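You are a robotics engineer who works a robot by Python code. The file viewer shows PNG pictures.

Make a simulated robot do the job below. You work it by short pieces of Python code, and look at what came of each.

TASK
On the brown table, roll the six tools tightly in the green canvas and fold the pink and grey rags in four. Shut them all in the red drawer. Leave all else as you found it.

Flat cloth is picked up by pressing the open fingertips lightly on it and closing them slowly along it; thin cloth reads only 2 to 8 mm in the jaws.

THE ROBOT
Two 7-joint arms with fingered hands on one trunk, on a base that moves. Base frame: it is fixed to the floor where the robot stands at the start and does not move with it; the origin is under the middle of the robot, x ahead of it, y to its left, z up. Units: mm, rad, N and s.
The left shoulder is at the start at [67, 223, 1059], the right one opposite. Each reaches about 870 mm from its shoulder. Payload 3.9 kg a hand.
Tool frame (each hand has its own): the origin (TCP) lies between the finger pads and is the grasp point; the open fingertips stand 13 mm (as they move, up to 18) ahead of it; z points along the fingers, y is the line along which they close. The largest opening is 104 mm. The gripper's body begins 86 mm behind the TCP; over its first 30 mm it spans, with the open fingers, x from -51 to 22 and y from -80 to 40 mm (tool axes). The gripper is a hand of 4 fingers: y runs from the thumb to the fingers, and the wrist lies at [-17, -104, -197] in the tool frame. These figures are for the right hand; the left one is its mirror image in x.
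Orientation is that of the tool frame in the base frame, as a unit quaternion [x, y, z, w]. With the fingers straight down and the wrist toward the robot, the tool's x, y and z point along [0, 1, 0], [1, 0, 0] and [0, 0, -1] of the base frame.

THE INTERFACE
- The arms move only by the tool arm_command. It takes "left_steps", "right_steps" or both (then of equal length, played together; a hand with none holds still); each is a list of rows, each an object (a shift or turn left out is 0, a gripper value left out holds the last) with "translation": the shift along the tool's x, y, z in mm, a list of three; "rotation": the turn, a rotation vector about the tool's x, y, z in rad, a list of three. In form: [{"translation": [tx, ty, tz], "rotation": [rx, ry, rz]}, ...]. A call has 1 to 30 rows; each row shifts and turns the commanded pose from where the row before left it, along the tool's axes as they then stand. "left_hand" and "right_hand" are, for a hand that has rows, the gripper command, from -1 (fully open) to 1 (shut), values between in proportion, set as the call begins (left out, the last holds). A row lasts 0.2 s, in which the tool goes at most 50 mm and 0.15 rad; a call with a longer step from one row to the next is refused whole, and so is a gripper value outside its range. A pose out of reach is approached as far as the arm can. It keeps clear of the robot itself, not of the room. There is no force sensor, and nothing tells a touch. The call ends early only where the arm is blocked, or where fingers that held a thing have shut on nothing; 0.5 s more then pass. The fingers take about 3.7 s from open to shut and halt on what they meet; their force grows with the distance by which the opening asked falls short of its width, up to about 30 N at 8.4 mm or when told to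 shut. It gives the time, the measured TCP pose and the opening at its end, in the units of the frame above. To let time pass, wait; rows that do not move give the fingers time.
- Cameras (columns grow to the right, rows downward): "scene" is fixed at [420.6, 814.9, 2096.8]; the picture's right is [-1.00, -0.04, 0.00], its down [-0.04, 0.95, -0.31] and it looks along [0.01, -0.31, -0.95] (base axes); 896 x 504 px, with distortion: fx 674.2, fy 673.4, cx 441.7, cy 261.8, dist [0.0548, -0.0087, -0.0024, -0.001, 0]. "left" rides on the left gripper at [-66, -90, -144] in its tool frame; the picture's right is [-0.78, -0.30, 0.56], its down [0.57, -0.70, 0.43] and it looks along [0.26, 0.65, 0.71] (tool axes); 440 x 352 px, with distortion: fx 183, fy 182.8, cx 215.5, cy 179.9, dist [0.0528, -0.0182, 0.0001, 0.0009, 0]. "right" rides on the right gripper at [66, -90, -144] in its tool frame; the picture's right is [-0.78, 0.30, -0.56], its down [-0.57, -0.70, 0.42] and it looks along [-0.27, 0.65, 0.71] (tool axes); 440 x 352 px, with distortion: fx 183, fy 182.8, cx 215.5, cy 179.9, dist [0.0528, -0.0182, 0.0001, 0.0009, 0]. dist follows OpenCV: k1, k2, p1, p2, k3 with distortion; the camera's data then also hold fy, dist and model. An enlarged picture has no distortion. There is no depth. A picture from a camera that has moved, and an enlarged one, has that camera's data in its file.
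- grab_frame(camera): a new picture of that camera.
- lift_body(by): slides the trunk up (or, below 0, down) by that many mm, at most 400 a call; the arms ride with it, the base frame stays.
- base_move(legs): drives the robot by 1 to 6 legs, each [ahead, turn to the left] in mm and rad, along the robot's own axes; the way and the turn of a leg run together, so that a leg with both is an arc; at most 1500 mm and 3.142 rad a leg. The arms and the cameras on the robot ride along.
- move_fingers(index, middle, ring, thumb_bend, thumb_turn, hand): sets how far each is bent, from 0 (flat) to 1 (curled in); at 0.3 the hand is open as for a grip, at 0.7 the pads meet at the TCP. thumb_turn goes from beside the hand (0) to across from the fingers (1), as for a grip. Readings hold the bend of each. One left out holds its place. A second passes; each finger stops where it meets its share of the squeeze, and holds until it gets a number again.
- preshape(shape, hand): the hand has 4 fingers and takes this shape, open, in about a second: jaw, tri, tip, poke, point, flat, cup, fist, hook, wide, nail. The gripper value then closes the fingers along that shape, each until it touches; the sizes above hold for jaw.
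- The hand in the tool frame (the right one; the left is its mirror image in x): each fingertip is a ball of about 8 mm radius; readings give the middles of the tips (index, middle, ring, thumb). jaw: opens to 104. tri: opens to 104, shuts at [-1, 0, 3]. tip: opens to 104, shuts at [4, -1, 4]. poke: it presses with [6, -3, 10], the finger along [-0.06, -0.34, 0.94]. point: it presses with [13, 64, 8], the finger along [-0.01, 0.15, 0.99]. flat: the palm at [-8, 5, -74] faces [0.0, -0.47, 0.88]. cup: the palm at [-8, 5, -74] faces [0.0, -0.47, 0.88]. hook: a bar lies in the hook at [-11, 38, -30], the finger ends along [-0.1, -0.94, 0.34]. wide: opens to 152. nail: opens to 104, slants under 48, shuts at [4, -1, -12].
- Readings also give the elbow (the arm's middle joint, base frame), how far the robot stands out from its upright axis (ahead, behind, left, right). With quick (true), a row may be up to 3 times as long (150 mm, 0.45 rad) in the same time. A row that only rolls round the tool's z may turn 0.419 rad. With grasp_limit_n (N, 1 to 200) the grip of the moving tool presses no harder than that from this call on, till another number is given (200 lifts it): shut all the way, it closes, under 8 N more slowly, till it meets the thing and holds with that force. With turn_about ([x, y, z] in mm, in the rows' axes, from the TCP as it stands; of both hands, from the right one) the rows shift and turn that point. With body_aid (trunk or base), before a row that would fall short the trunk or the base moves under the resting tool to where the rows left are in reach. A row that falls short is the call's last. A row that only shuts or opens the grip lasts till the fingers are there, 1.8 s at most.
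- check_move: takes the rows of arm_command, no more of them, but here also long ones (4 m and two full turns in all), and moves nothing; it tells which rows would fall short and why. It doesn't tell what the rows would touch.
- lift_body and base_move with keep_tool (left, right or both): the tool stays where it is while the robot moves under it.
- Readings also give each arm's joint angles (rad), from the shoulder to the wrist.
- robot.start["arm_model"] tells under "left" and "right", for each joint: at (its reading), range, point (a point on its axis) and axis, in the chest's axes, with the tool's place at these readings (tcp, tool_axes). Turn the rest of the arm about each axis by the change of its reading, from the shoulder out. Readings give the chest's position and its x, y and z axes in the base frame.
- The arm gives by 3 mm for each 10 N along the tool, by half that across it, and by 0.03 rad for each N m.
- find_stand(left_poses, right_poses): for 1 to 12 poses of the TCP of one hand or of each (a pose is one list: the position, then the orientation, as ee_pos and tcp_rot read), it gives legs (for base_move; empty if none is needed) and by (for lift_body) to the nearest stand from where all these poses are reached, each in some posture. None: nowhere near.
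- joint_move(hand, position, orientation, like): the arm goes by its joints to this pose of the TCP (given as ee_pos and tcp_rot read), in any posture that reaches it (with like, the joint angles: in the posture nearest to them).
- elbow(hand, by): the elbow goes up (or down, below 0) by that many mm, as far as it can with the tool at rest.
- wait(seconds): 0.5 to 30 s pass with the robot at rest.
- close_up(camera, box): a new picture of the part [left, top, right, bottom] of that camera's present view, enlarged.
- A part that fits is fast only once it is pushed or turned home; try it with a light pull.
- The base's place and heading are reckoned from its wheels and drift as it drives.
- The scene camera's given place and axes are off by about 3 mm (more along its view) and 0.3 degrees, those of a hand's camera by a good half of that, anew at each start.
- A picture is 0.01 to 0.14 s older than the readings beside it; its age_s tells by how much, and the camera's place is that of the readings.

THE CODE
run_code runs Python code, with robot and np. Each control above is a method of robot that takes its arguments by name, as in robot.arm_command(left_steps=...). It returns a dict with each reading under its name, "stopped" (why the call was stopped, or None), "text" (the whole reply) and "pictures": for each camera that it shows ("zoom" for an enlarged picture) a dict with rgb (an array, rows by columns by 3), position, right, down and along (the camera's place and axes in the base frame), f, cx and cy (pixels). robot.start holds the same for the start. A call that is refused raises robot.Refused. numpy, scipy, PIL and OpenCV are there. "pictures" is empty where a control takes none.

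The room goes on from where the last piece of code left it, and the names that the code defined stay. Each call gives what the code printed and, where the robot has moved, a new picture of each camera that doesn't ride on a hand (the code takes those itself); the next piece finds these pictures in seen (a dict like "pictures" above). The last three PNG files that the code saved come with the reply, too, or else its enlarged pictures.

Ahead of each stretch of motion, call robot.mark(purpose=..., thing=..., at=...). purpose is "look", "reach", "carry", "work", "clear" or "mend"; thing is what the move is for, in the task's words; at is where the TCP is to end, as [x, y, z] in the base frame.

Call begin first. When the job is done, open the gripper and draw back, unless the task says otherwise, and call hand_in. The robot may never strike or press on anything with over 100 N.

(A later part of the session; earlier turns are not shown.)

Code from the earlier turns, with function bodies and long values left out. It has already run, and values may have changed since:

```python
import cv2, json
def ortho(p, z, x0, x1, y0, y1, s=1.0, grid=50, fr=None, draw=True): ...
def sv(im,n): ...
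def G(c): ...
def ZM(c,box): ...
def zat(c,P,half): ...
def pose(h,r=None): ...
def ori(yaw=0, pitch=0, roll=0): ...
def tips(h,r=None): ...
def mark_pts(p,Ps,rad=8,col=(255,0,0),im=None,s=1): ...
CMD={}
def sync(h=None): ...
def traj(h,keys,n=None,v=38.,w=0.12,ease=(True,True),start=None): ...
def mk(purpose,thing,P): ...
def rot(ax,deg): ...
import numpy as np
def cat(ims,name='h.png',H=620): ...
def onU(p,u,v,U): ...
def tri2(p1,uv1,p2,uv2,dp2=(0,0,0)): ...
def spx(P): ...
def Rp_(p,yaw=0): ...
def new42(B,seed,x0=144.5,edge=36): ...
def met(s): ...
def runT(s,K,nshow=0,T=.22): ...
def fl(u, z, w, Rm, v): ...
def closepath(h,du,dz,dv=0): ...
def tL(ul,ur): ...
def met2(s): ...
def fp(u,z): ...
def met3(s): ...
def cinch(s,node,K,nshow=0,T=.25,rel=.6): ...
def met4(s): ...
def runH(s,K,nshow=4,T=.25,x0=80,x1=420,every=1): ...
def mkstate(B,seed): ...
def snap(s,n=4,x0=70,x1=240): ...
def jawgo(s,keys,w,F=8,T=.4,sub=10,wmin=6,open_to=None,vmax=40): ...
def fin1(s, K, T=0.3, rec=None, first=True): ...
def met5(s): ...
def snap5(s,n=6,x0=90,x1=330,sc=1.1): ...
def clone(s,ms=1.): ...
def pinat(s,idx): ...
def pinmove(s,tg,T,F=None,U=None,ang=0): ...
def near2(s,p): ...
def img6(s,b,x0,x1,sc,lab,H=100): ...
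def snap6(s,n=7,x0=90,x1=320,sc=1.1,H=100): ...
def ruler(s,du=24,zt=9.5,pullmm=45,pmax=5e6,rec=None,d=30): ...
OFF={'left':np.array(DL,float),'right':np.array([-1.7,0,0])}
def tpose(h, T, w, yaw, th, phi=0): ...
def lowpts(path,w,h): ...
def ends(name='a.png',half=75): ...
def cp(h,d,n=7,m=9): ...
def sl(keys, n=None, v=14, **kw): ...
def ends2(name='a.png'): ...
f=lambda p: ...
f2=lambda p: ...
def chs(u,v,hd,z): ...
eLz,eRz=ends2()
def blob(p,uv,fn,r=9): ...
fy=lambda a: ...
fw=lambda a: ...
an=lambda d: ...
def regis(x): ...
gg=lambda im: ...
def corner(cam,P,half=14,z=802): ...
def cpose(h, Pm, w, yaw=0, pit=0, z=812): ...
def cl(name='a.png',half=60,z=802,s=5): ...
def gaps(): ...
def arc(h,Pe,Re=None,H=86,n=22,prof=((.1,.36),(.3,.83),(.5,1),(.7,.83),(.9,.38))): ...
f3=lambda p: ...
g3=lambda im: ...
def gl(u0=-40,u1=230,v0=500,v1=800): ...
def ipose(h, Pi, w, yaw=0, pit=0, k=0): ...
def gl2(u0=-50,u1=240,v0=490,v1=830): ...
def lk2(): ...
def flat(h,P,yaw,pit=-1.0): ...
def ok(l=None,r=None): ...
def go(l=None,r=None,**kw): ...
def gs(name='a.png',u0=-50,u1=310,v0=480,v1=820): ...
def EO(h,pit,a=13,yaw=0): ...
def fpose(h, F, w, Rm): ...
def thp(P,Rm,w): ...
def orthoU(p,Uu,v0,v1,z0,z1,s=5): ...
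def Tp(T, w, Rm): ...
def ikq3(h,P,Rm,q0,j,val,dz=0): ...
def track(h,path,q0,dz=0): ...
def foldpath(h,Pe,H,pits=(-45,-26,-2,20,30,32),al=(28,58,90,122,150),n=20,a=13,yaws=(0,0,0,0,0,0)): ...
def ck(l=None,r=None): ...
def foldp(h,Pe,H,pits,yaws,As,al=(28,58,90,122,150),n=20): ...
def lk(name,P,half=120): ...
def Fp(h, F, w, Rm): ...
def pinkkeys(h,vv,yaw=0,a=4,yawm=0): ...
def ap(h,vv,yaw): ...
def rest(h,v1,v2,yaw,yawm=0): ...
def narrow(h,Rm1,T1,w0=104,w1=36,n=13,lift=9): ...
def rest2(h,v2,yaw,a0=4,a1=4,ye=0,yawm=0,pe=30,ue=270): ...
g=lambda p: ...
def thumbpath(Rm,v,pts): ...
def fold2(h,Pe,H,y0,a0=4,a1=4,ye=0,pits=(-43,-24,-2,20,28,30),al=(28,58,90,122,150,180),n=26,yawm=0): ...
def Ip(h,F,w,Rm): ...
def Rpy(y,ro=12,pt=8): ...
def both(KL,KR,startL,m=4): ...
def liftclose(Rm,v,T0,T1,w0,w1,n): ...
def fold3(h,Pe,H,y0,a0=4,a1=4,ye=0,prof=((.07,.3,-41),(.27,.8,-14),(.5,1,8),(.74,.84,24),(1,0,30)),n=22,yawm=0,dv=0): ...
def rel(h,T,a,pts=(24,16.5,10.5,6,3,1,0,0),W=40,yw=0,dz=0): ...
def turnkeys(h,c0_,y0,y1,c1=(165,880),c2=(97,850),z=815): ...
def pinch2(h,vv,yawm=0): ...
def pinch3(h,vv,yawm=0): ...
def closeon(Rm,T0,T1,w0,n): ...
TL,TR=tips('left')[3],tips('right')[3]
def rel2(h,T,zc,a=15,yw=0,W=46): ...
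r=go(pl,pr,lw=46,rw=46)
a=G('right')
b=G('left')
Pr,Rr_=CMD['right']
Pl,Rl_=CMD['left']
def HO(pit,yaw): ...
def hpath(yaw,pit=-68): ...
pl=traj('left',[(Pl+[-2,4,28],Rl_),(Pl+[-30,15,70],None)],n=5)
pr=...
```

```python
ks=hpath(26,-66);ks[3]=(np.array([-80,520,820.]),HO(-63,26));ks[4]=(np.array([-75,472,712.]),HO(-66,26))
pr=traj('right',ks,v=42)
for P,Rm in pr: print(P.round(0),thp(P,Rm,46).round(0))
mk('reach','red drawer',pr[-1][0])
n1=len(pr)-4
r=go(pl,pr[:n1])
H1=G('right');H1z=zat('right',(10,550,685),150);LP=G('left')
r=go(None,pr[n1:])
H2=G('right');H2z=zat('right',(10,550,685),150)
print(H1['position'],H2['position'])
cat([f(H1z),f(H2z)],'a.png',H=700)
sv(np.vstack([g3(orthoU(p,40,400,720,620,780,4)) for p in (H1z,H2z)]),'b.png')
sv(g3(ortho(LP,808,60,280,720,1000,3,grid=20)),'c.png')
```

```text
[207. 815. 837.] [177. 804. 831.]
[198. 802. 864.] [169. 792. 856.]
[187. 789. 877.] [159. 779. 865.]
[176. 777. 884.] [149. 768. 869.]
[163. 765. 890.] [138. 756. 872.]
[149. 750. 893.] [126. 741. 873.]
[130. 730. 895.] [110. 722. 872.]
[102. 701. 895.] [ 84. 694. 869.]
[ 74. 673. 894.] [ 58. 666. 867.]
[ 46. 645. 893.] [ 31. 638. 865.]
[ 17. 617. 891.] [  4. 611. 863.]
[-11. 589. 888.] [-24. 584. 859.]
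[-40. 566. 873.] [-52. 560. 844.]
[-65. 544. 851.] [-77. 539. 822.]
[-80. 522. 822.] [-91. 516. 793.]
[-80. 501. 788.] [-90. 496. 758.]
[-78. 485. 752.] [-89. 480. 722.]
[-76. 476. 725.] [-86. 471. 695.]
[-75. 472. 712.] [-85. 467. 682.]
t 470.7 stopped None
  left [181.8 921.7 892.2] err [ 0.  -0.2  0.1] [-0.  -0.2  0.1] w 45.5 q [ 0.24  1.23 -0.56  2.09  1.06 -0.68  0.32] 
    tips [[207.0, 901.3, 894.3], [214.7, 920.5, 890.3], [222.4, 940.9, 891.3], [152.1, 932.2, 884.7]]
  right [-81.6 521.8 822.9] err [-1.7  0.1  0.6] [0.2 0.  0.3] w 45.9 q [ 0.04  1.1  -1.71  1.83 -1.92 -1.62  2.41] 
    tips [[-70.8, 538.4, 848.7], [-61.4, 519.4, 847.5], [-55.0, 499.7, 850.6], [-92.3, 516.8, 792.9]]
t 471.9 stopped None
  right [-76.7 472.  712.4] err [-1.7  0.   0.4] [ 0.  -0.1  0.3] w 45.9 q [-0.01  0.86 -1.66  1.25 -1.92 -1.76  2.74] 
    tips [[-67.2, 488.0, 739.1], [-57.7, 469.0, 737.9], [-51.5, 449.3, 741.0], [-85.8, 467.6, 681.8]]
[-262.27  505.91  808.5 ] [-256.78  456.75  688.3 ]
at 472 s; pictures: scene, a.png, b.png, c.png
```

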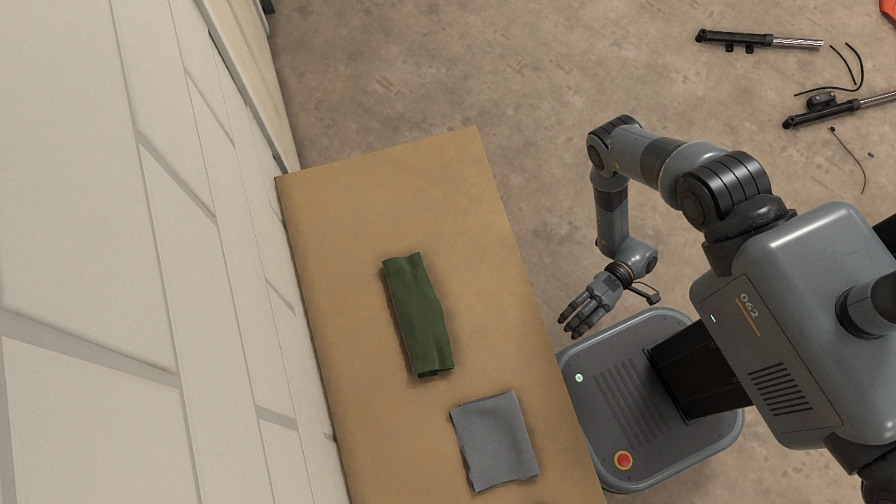

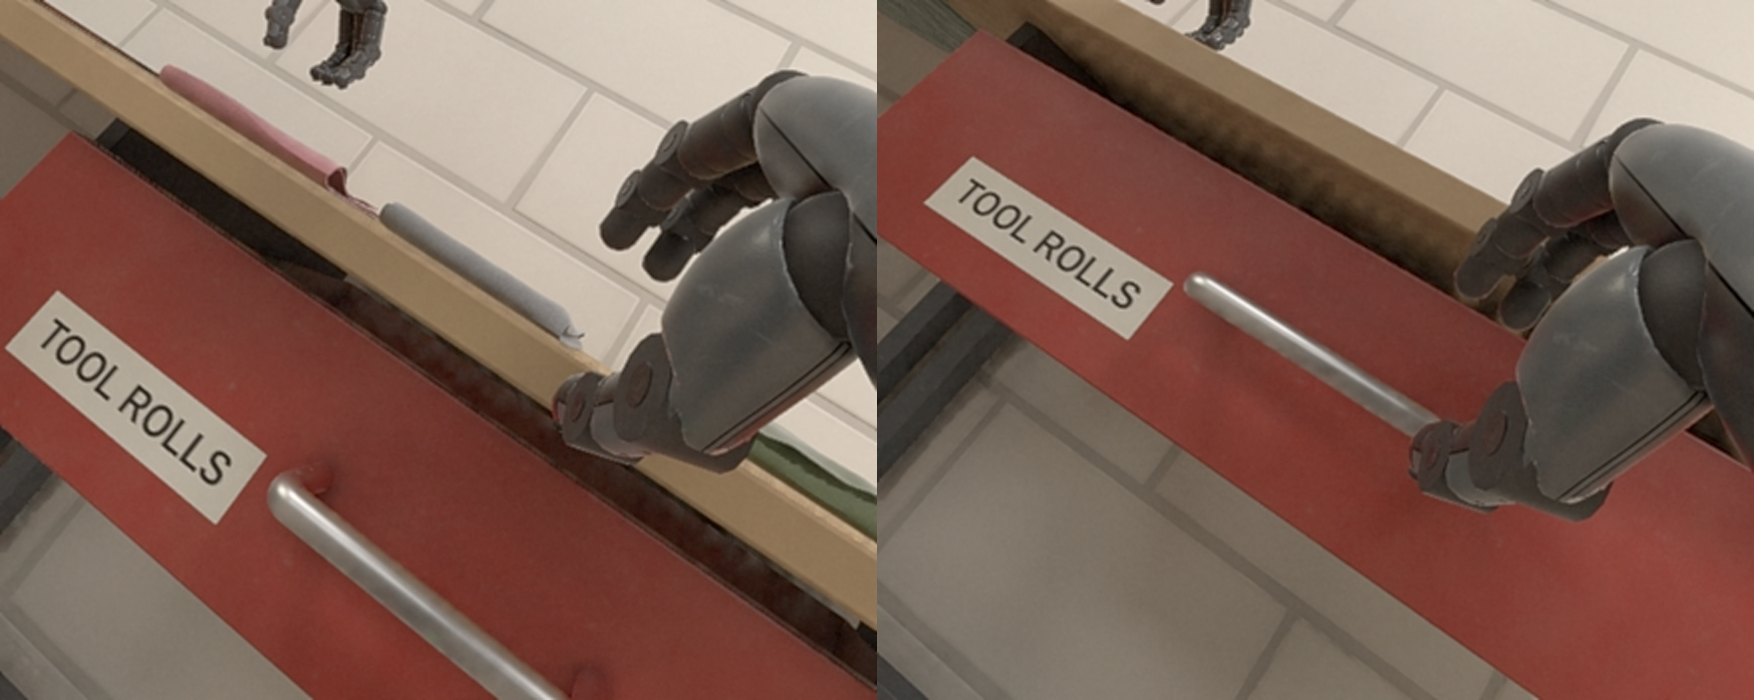

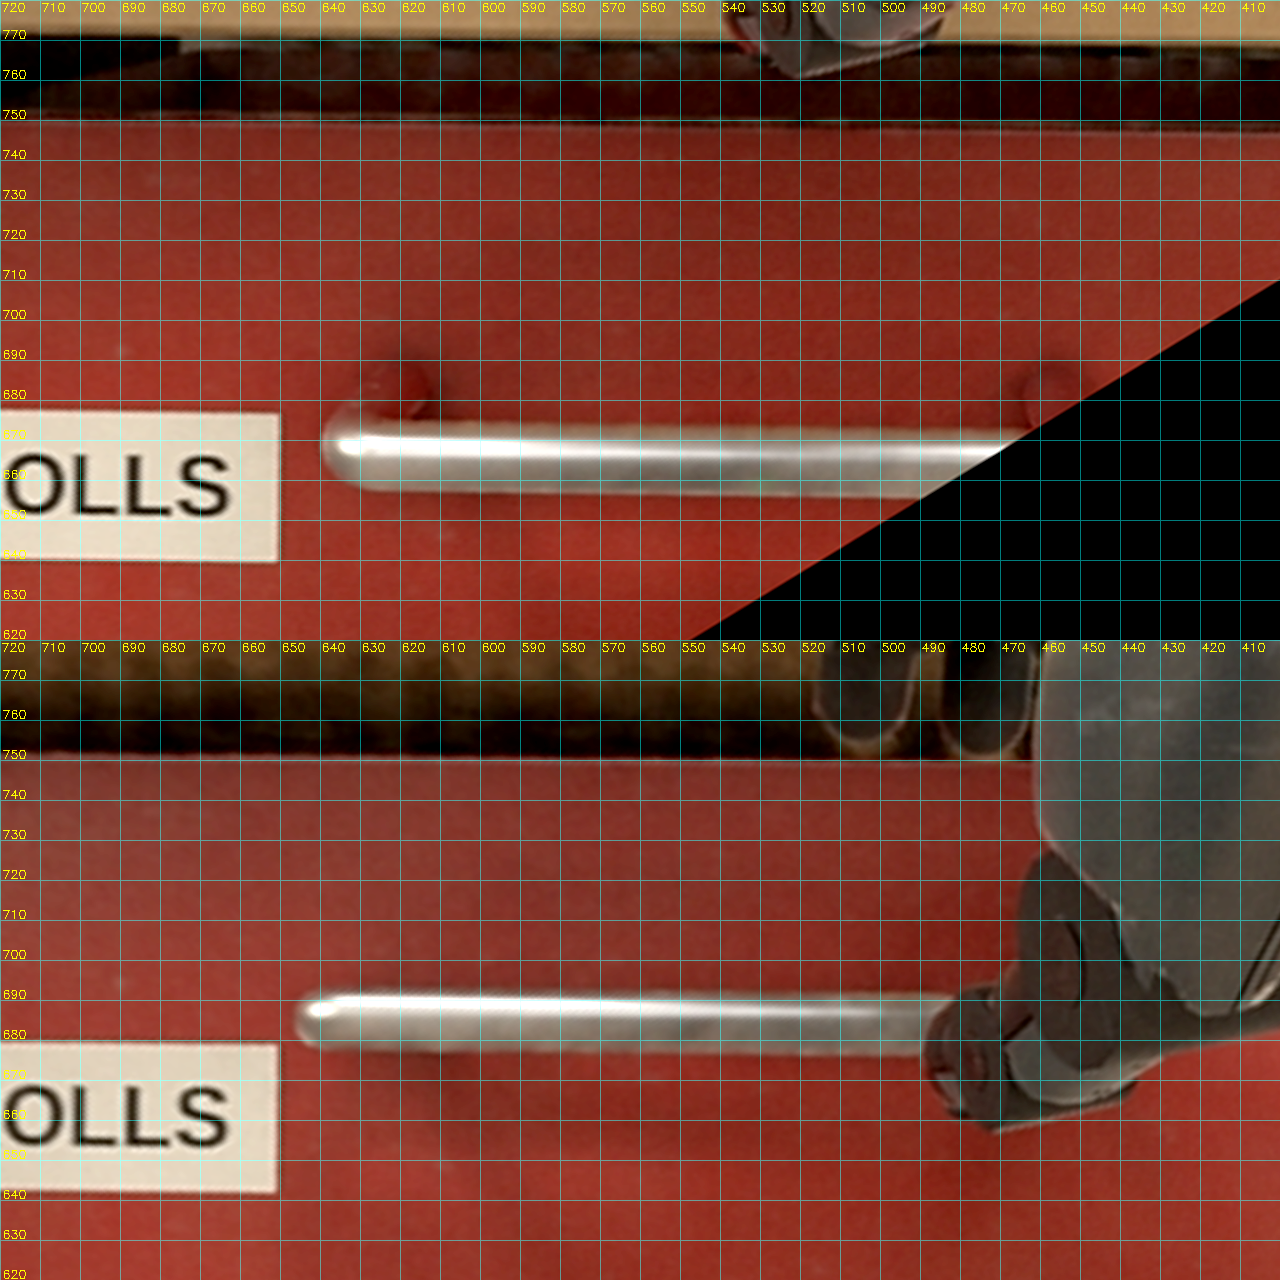

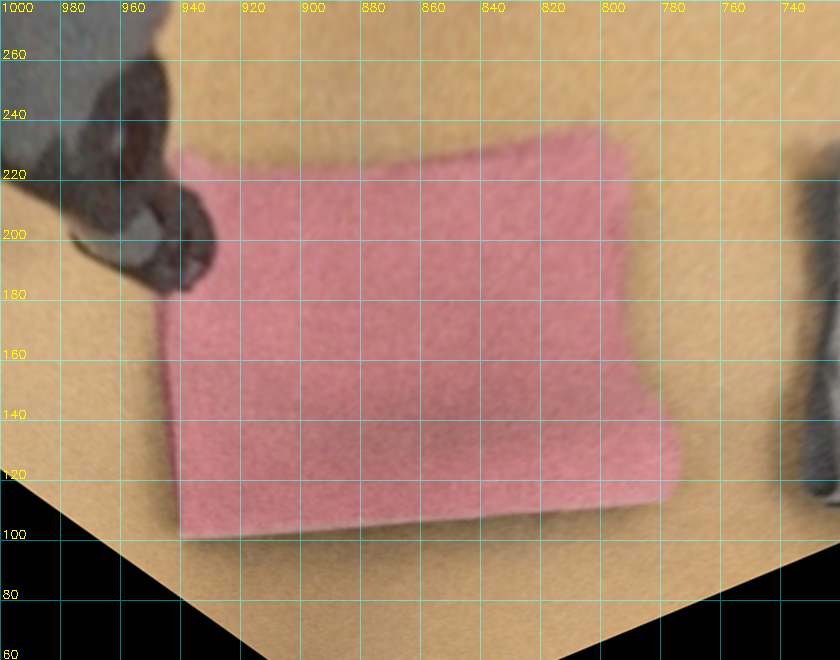

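```python
RH=HO(-74,27)
pr=traj('right',[(np.array([-42,485,688.]),RH),(np.array([2,507,684.5]),RH)],v=16)
print(len(pr),ck(None,pr+[(np.array([-250,507,684.5]),RH)]),ck(None,pr+[(np.array([-270,507,684.5]),RH)]))
r=go(None,pr,rw=32)
a=zat('right',pose('right')[0],80)
bar=[(2,v,684.7) for v in range(460,625,20)]
im=mark_pts(a,tips('right'),0.5,s=2,col=(0,255,255),im=cv2.resize(g(a),None,fx=2,fy=2,interpolation=cv2.INTER_CUBIC));im=mark_pts(a,np.array(bar),0.5,s=2,col=(0,255,0),im=im);sv(im,'a.png')
```

```text
8 OK right hand(row 9: the arm would meet the robot's body; short by 10.0 mm and 0.0 rad; no clear posture rea
t 473.8 stopped None
  right [  0.7 506.9 684.8] err [-1.3 -0.1  0.3] [-0.2  0.1  0.1] w 32.0 q [ 0.09  0.64 -1.58  0.92 -1.92 -1.77  2.89] 
    tips [[6.2, 520.3, 706.5], [14.8, 502.3, 707.3], [21.2, 481.3, 708.5], [-3.0, 504.3, 660.4]]
at 474 s; pictures: scene, a.png
```

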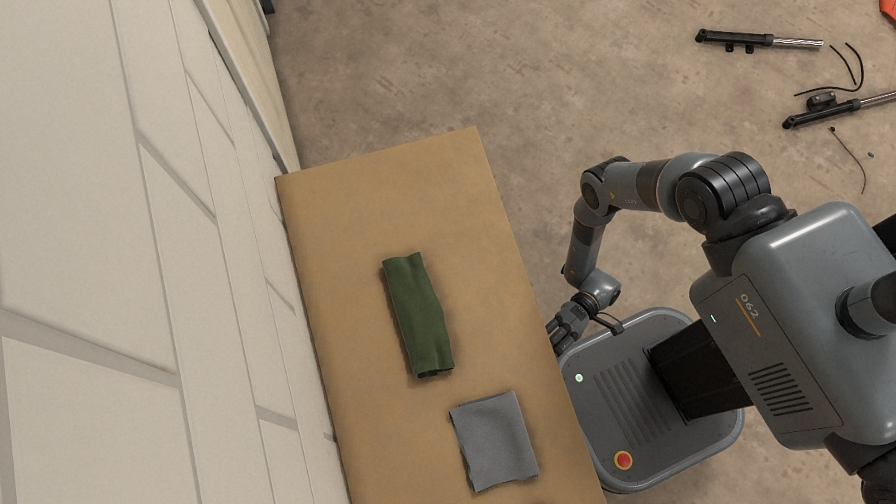

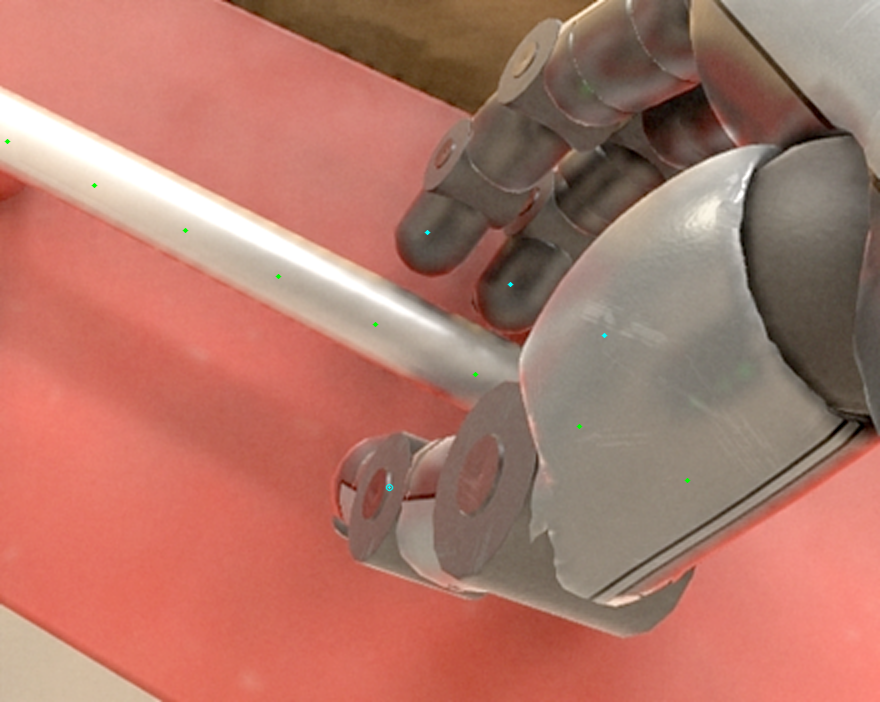

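```python
PH=np.array([3.5,507,686.])
r=go(None,[(PH,RH)]*5,rw=0,grasp_limit_n=25)
gaps()
mk('work','red drawer',(-245,507,686))
r=go(None,[(PH+[d,0,0],RH) for d in (-3,-10,-20,-32,-40)])
a=zat('right',pose('right')[0]+[10,30,0],130)
sv(mark_pts(a,tips('right'),0.5,s=2,col=(0,255,255),im=cv2.resize(g(a),None,fx=2,fy=2,interpolation=cv2.INTER_CUBIC)),'a.png')
z=ZM('scene',[440,150,720,504]);sv(g3(ortho(z,750,-300,60,120,960,1.6,grid=50)),'b.png')
```

```text
t 475.3 stopped None
  right [  1.8 507.8 685.5] err [-1.7  0.8 -0.5] [-0.2  0.1  0.1] w 8.2 q [ 0.09  0.64 -1.58  0.92 -1.92 -1.77  2.89] 
    tips [[4.2, 519.3, 697.9], [12.6, 500.6, 691.3], [17.3, 482.6, 691.8], [1.2, 507.5, 671.3]]
left [63.8 64.  71.2]
right [29.3 24.  36. ]
t 476.7 stopped None
  right [-36.4 507.9 684.9] err [ 0.1  0.9 -1.1] [-0.   0.3  0.1] w 4.3 q [ 0.04  0.63 -1.6   0.93 -1.94 -1.82  2.86] 
    tips [[-34.0, 519.0, 695.3], [-27.0, 500.0, 689.0], [-21.4, 482.0, 689.8], [-37.7, 506.7, 673.7]]
at 477 s; pictures: scene, a.png, b.png
```

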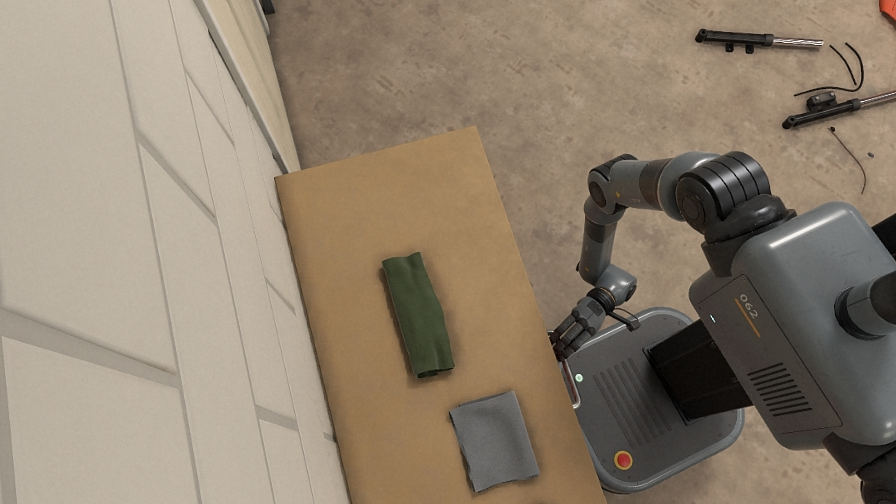

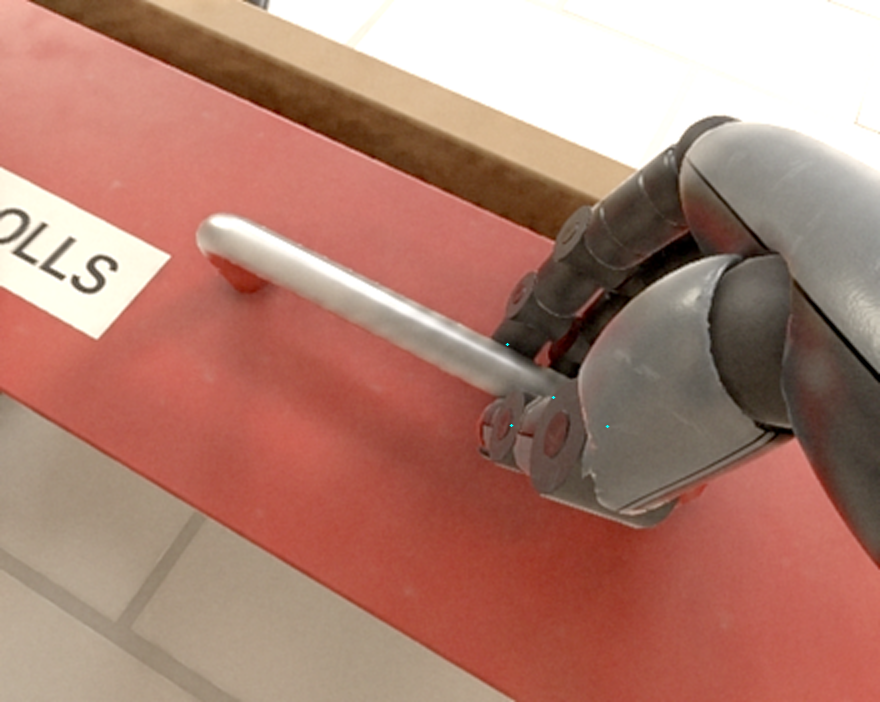

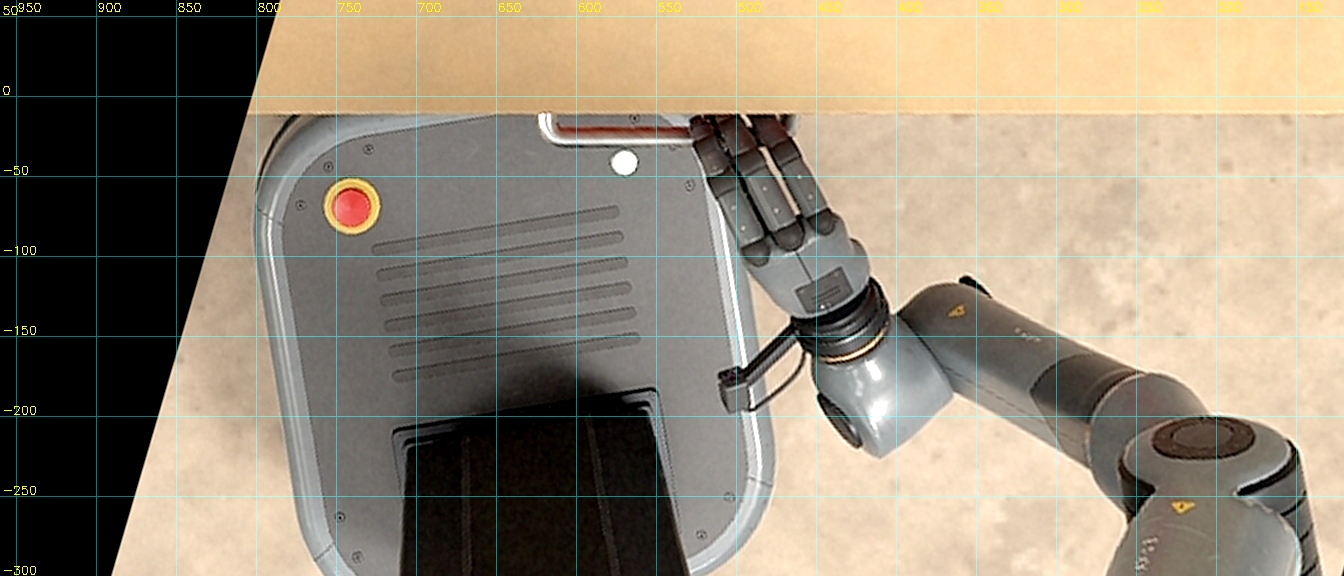

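```python
pr=traj('right',[(PH+[-190,0,0],RH)],v=22)
r=go(None,pr)
z=ZM('scene',[440,150,720,504]);sv(g3(ortho(z,750,-300,60,120,960,1.6,grid=50)),'b.png')
sv(f(z).astype(np.uint8),'a.png')
```

```text
t 478.9 stopped None
  right [-187.   508.6  684.9] err [-0.5  1.6 -1.1] [ 0.   0.1 -0.1] w 4.6 q [-0.21  0.51 -1.59  0.77 -2.1  -2.01  2.79] 
    tips [[-184.6, 518.6, 696.1], [-178.3, 501.2, 690.3], [-172.1, 482.7, 689.8], [-188.2, 507.4, 673.7]]
at 479 s; pictures: scene, b.png, a.png
```

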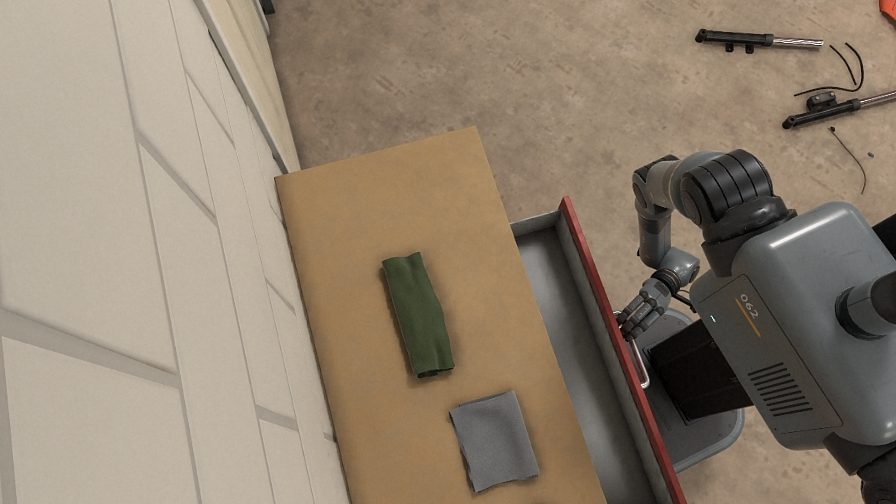

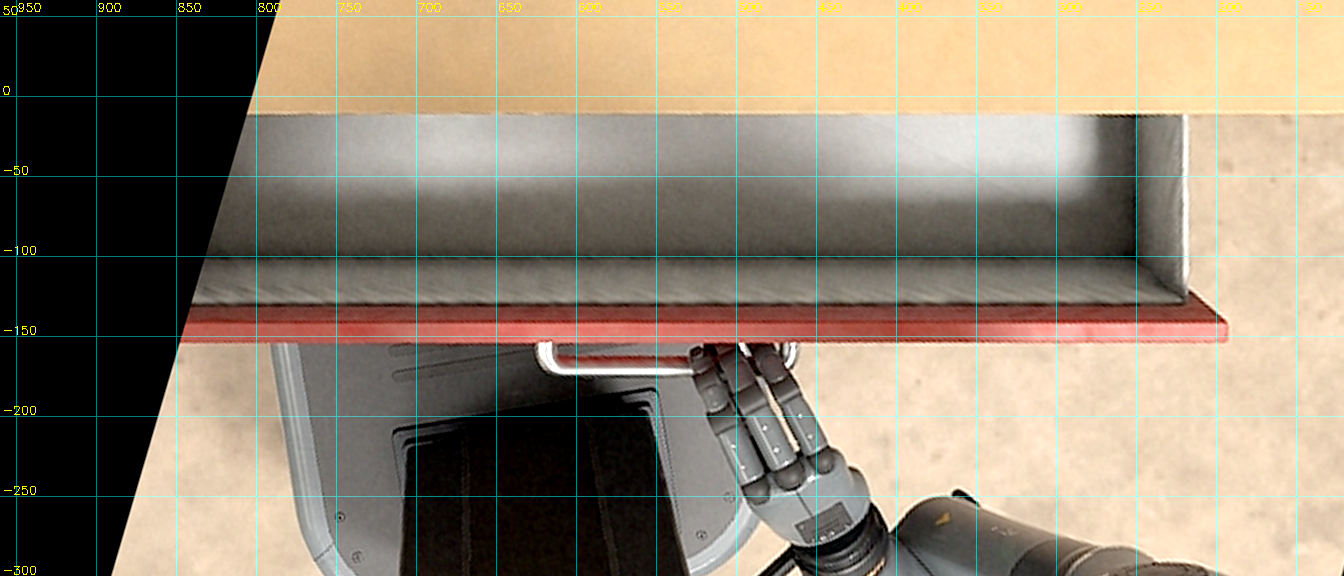

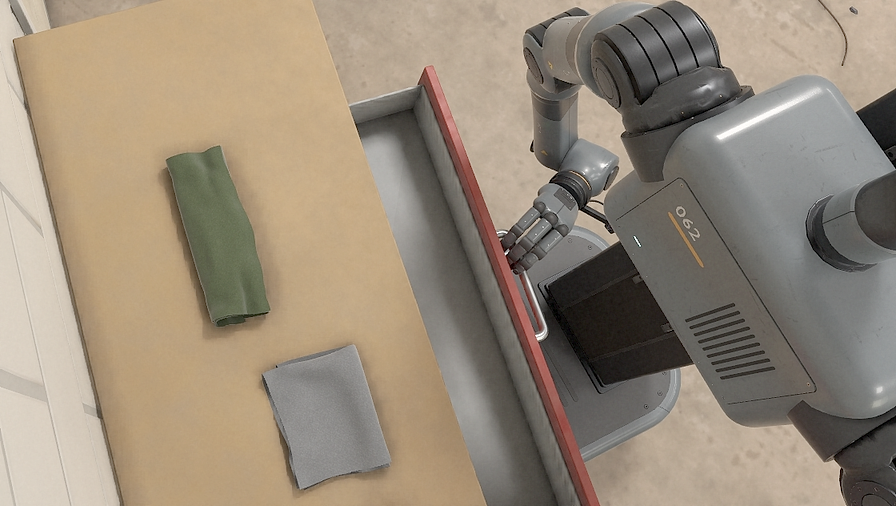

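```python
for ue in (-250,-265,-280):
    for pit,yaw in ((-74,27),(-74,32),(-66,27),(-66,32),(-60,34)):
        pr=traj('right',[(np.array([ue,507,686.]),HO(pit,yaw))],n=7)
        print(ue,pit,yaw,ck(None,pr)[:70])
```

```text
-250 -74 27 OK
-250 -74 32 OK
-250 -66 27 OK
-250 -66 32 OK
-250 -60 34 OK
-265 -74 27 right hand(row 7: the arm would meet the robot's body; short by 4.0 mm
-265 -74 32 OK
-265 -66 27 OK
-265 -66 32 OK
-265 -60 34 OK
-280 -74 27 right hand(row 6: the arm would meet the robot's body; short by 12.0 m
-280 -74 32 OK
-280 -66 27 right hand(row 6: the arm would meet the robot's body; short by 3.0 mm
-280 -66 32 OK
-280 -60 34 OK
at 479 s; pictures: scene
```

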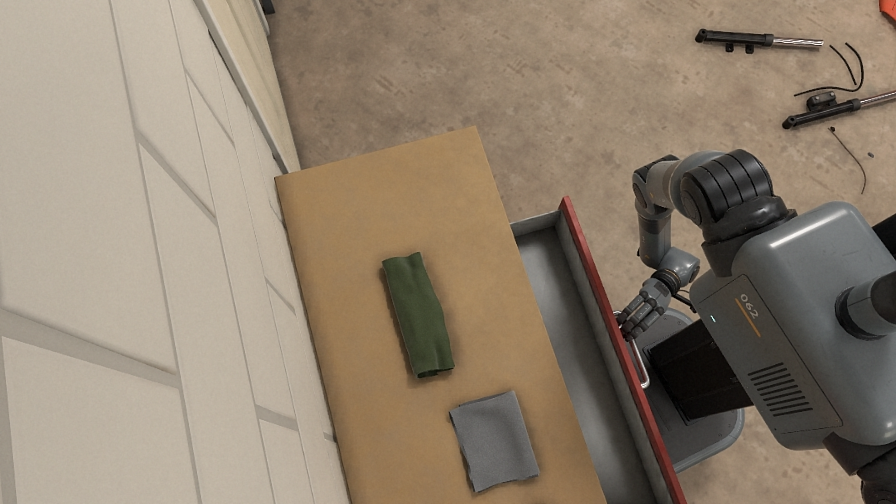

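```python
for ue,pit,yaw,n in ((-228,-71,29,4),(-246,-70,30,2),(-263,-69,31,2)):
    r=go(None,traj('right',[(np.array([ue,507.5,685.5]),HO(pit,yaw))],n=n))
    e=pose('right')[0]-CMD['right'][0]
    if r is None or r['stopped'] or e[0]>2.5: print('resist',e);break
z=ZM('scene',[440,150,720,504]);sv(g3(ortho(z,750,-300,60,120,960,1.6,grid=50)),'b.png')
sv(f(z).astype(np.uint8),'a.png')
```

```text
t 480.1 stopped None
  right [-228.   508.7  685. ] err [ 0.   1.2 -0.5] [ 0.3 -0.  -0. ] w 4.6 q [-0.26  0.5  -1.62  0.76 -2.13 -2.02  2.76] 
    tips [[-225.5, 519.0, 695.9], [-218.7, 501.4, 688.5], [-212.0, 483.5, 689.8], [-229.7, 507.2, 673.9]]
t 480.8 stopped None
  right [-246.1  509.1  684.6] err [-0.1  1.6 -0.9] [ 0.2  0.1 -0.1] w 5.0 q [-0.28  0.5  -1.64  0.75 -2.14 -2.02  2.76] 
    tips [[-243.6, 519.6, 695.3], [-236.6, 502.0, 688.0], [-229.6, 484.2, 689.3], [-247.9, 507.5, 673.6]]
t 481.6 stopped None
  right [-263.3  508.8  684.9] err [-0.3  1.3 -0.6] [ 0.3 -0.1 -0.2] w 4.3 q [-0.32  0.49 -1.6   0.73 -2.2  -2.02  2.76] 
    tips [[-260.9, 519.4, 695.5], [-253.8, 501.9, 688.2], [-246.4, 484.1, 689.6], [-265.3, 507.1, 673.9]]
at 482 s; pictures: scene, b.png, a.png
```

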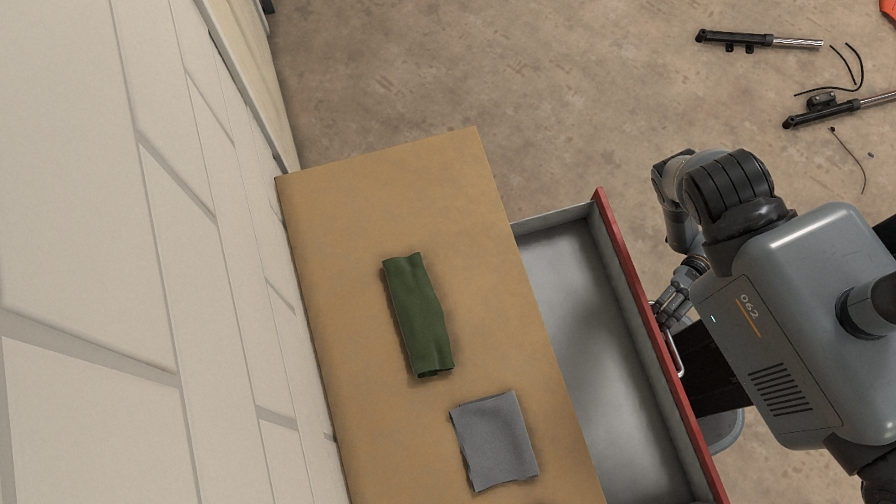

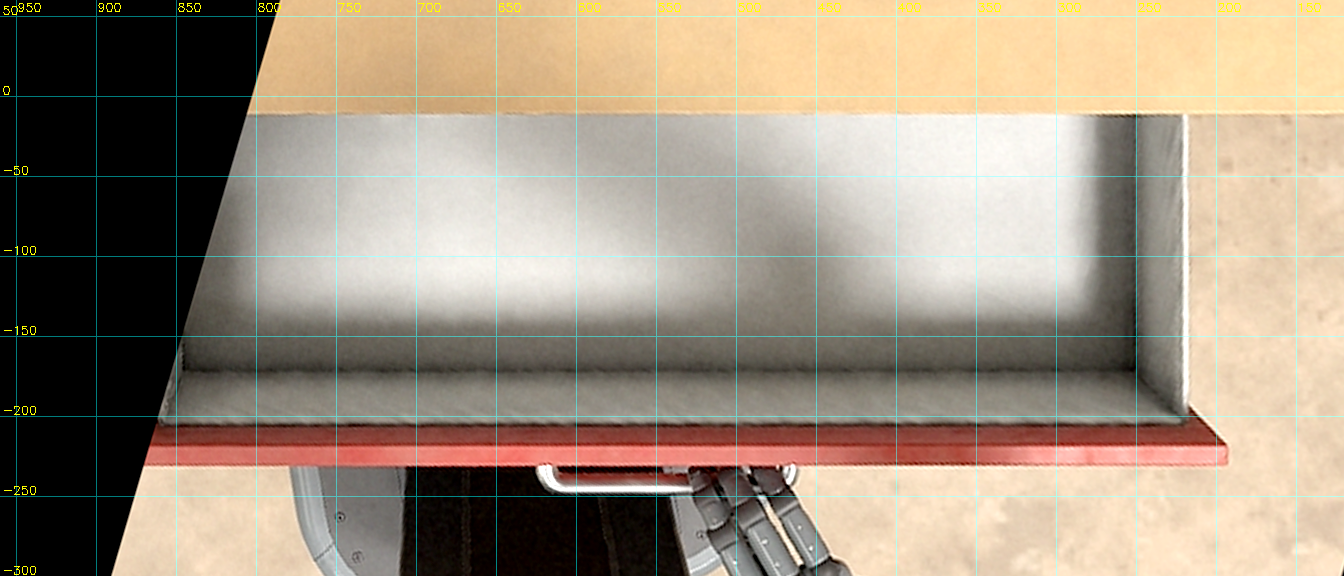

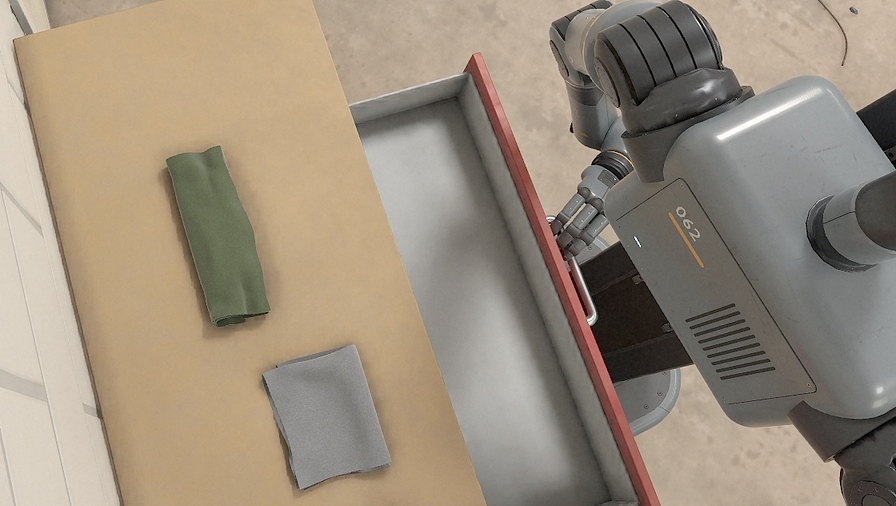

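```python
z=ZM('scene',[350,235,490,400]);sv(g3(ortho(z,820,150,320,210,540,4.5,grid=10)),'b.png')
z1_=ZM('scene',[395,345,475,395]);sv(cv2.resize(g(z1_),None,fx=1.3,fy=1.3),'a.png')
print(OFF)
for nm in ('eLz','eRz'):
    print(nm,globals()[nm]['position'])
sv(np.hstack([cv2.resize(g(p),None,fx=2,fy=2,interpolation=cv2.INTER_CUBIC) for p in (eLz,eRz)]),'c.png')
```

```text
{'left': array([ 3.5,  0. , -4. ]), 'right': array([-1.7,  0. ,  0. ])}
eLz [140.11 635.15 962.7 ]
eRz [131.76 109.86 963.6 ]
at 482 s; pictures: b.png, a.png, c.png
```

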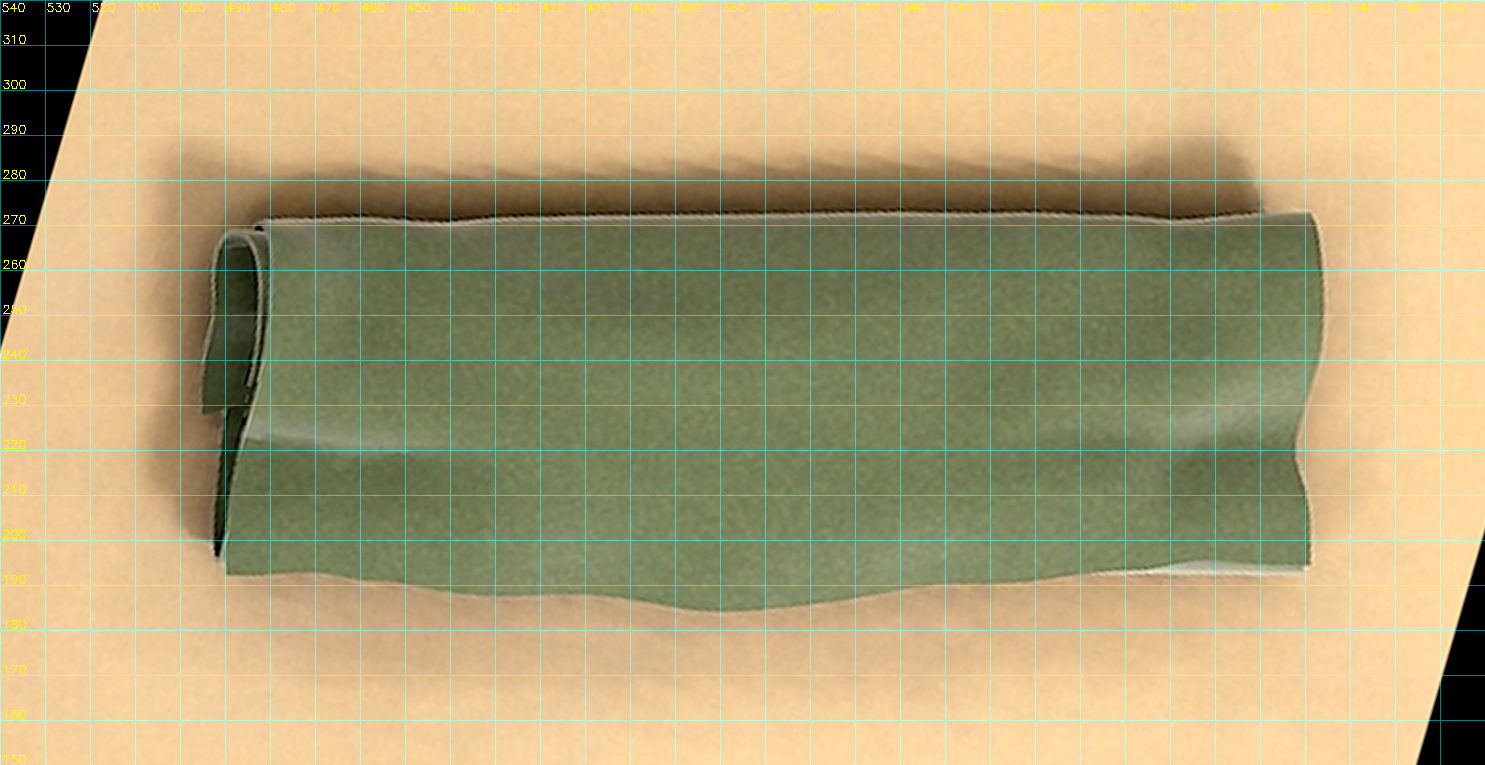

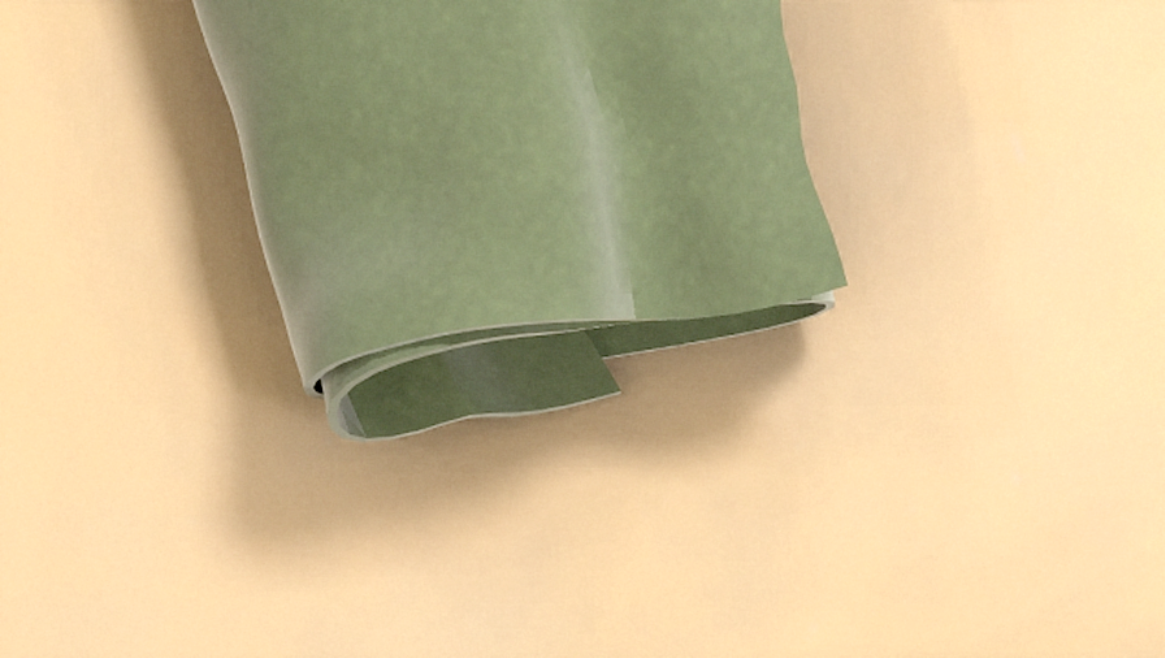

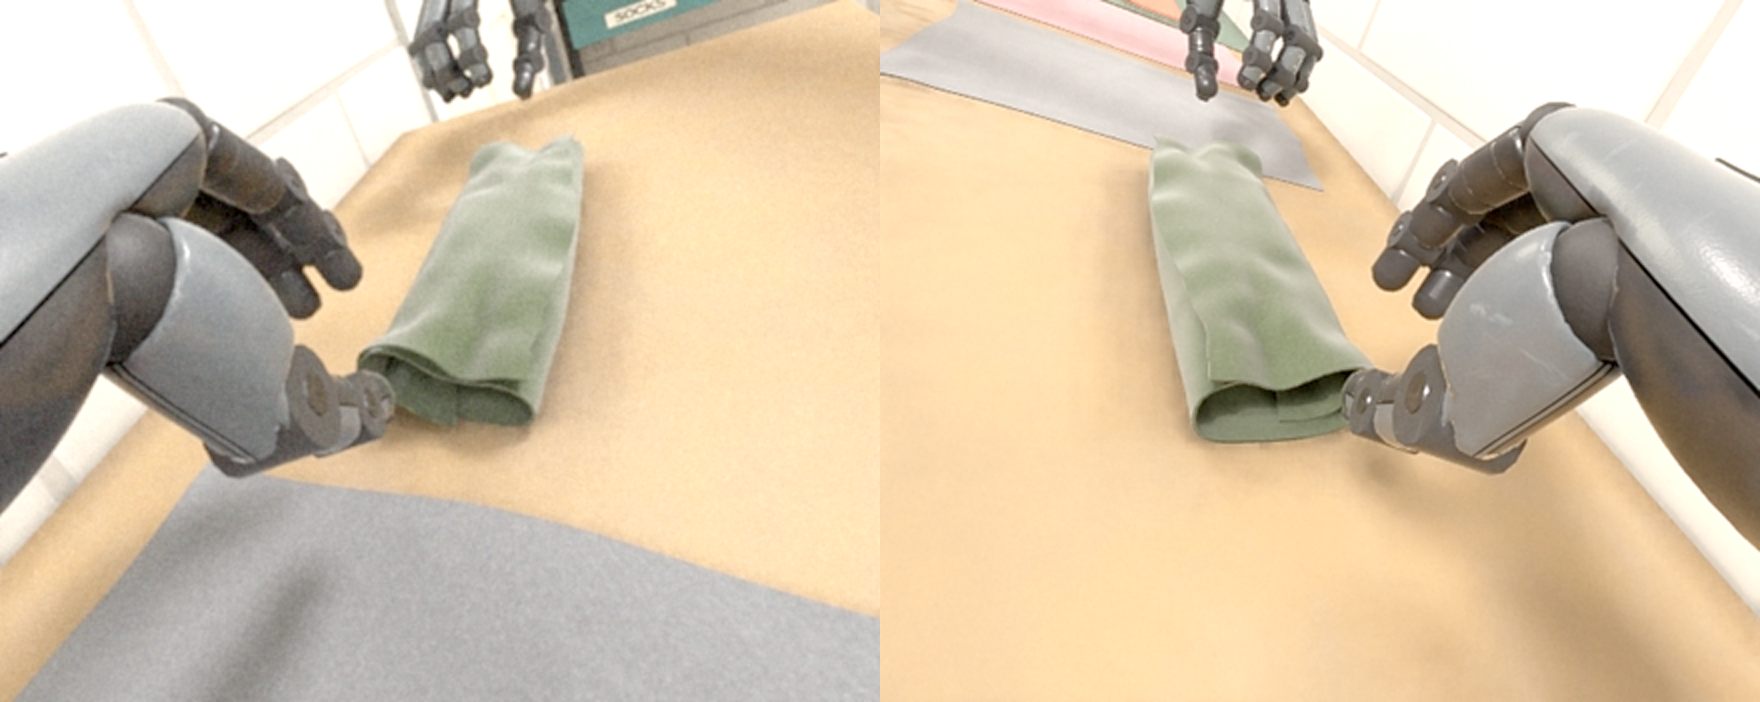

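```python
Ph,Rh=CMD['right']
p0=[(Ph,Rh)]*4
kr=[(Ph+[-27,-16,2],Rh),(np.array([-292,488,740.]),HO(-68,31)),(np.array([-265,495,815.]),HO(-66,30)),(np.array([-110,550,850.]),HO(-58,22)),(np.array([50,610,868.]),HO(-36,12)),flat('right',(155,637,858),0,-5)]
pr=traj('right',kr,v=42)
for P,Rm in pr: print(P.round(0),thp(P,Rm,36).round(0),(P+Rm@[-33,26,0]).round(0),(P+Rm@[-17,-104,-197]).round(0))
pl=traj('left',[flat('left',(166,864,856),4,-1)],n=8)
pl=[CMD['left']]*(len(pr)-8)+pl
def spinekeys(h,vv,y):
    return [flat(h,(160,vv,818),y),flat(h,(36,vv,818),0),flat(h,(25,vv,845),0,-10),Tp((-55,vv,800),44,EO(h,-45,4)),Tp((-12,vv,772),44,EO(h,-50,4)),Tp((-14,vv,800),0,EO(h,-50,4))]
print(len(pr),ck(pl,pr),ck(pl[::2]+[pl[-1]]+spinekeys('left',860,4),pr[::2]+[pr[-1]]+spinekeys('right',638,0)))
```

```text
[-279.  498.  686.] [-285.  495.  660.] [-254.  475.  710.] [-460.  370.  659.]
[-292.  489.  709.] [-298.  485.  683.] [-266.  465.  733.] [-473.  360.  684.]
[-291.  488.  750.] [-298.  484.  724.] [-266.  465.  774.] [-473.  359.  728.]
[-281.  491.  790.] [-288.  487.  764.] [-255.  468.  814.] [-463.  363.  771.]
[-256.  498.  821.] [-264.  493.  795.] [-230.  474.  844.] [-441.  373.  808.]
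[-219.  510.  833.] [-228.  506.  808.] [-193.  486.  856.] [-408.  391.  827.]
[-181.  524.  840.] [-190.  519.  815.] [-156.  500.  863.] [-374.  412.  840.]
[-143.  538.  845.] [-153.  533.  821.] [-117.  513.  868.] [-339.  433.  854.]
[-104.  552.  851.] [-116.  548.  827.] [-79. 527. 873.] [-304.  454.  869.]
[-66. 567. 856.] [-79. 562. 833.] [-41. 541. 877.] [-268.  477.  889.]
[-28. 582. 862.] [-43. 577. 840.] [ -2. 555. 881.] [-230.  501.  913.]
[ 10. 596. 866.] [ -7. 592. 845.] [ 37. 569. 884.] [-189.  527.  939.]
[ 45. 609. 868.] [ 26. 604. 850.] [ 73. 581. 884.] [-148.  549.  963.]
[ 75. 617. 868.] [ 54. 614. 852.] [103. 589. 881.] [-109.  566.  984.]
[101. 625. 867.] [ 78. 622. 854.] [129. 595. 877.] [ -71.  581. 1003.]
[123. 631. 865.] [ 98. 629. 855.] [151. 600. 872.] [ -34.  593. 1019.]
[141. 635. 862.] [115. 634. 854.] [168. 603. 866.] [   1.  601. 1033.]
[151. 637. 860.] [124. 636. 854.] [177. 604. 861.] [  23.  605. 1040.]
[155. 637. 858.] [128. 637. 853.] [181. 604. 858.] [  34.  606. 1044.]
19 right hand(row 7: the arm would meet the robot's body; short by 23.0 mm and 0.017 rad; another posture of right hand(row 4: the arm would meet the robot's body; short by 24.0 mm and 0.035 rad; another posture of
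at 482 s; pictures: scene
```

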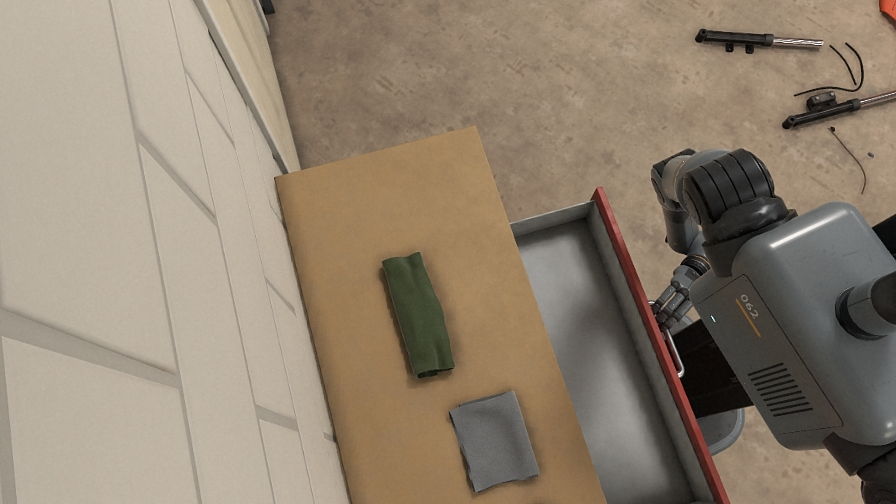

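```python
kr=[(Ph+[-27,-16,2],Rh),(np.array([-292,484,740.]),HO(-68,31)),(np.array([-262,482,810.]),HO(-66,31)),(np.array([-110,505,848.]),HO(-58,26)),(np.array([50,585,868.]),HO(-36,14)),flat('right',(155,637,858),0,-5)]
pr=traj('right',kr,v=42)
pl=traj('left',[flat('left',(166,864,856),4,-1)],n=8)
pl=[CMD['left']]*(len(pr)-8)+pl
print(len(pr),ck(pl,pr),ck(pl+spinekeys('left',860,4),pr+spinekeys('right',638,0)))
```

```text
19 OK OK
at 482 s; pictures: scene
```

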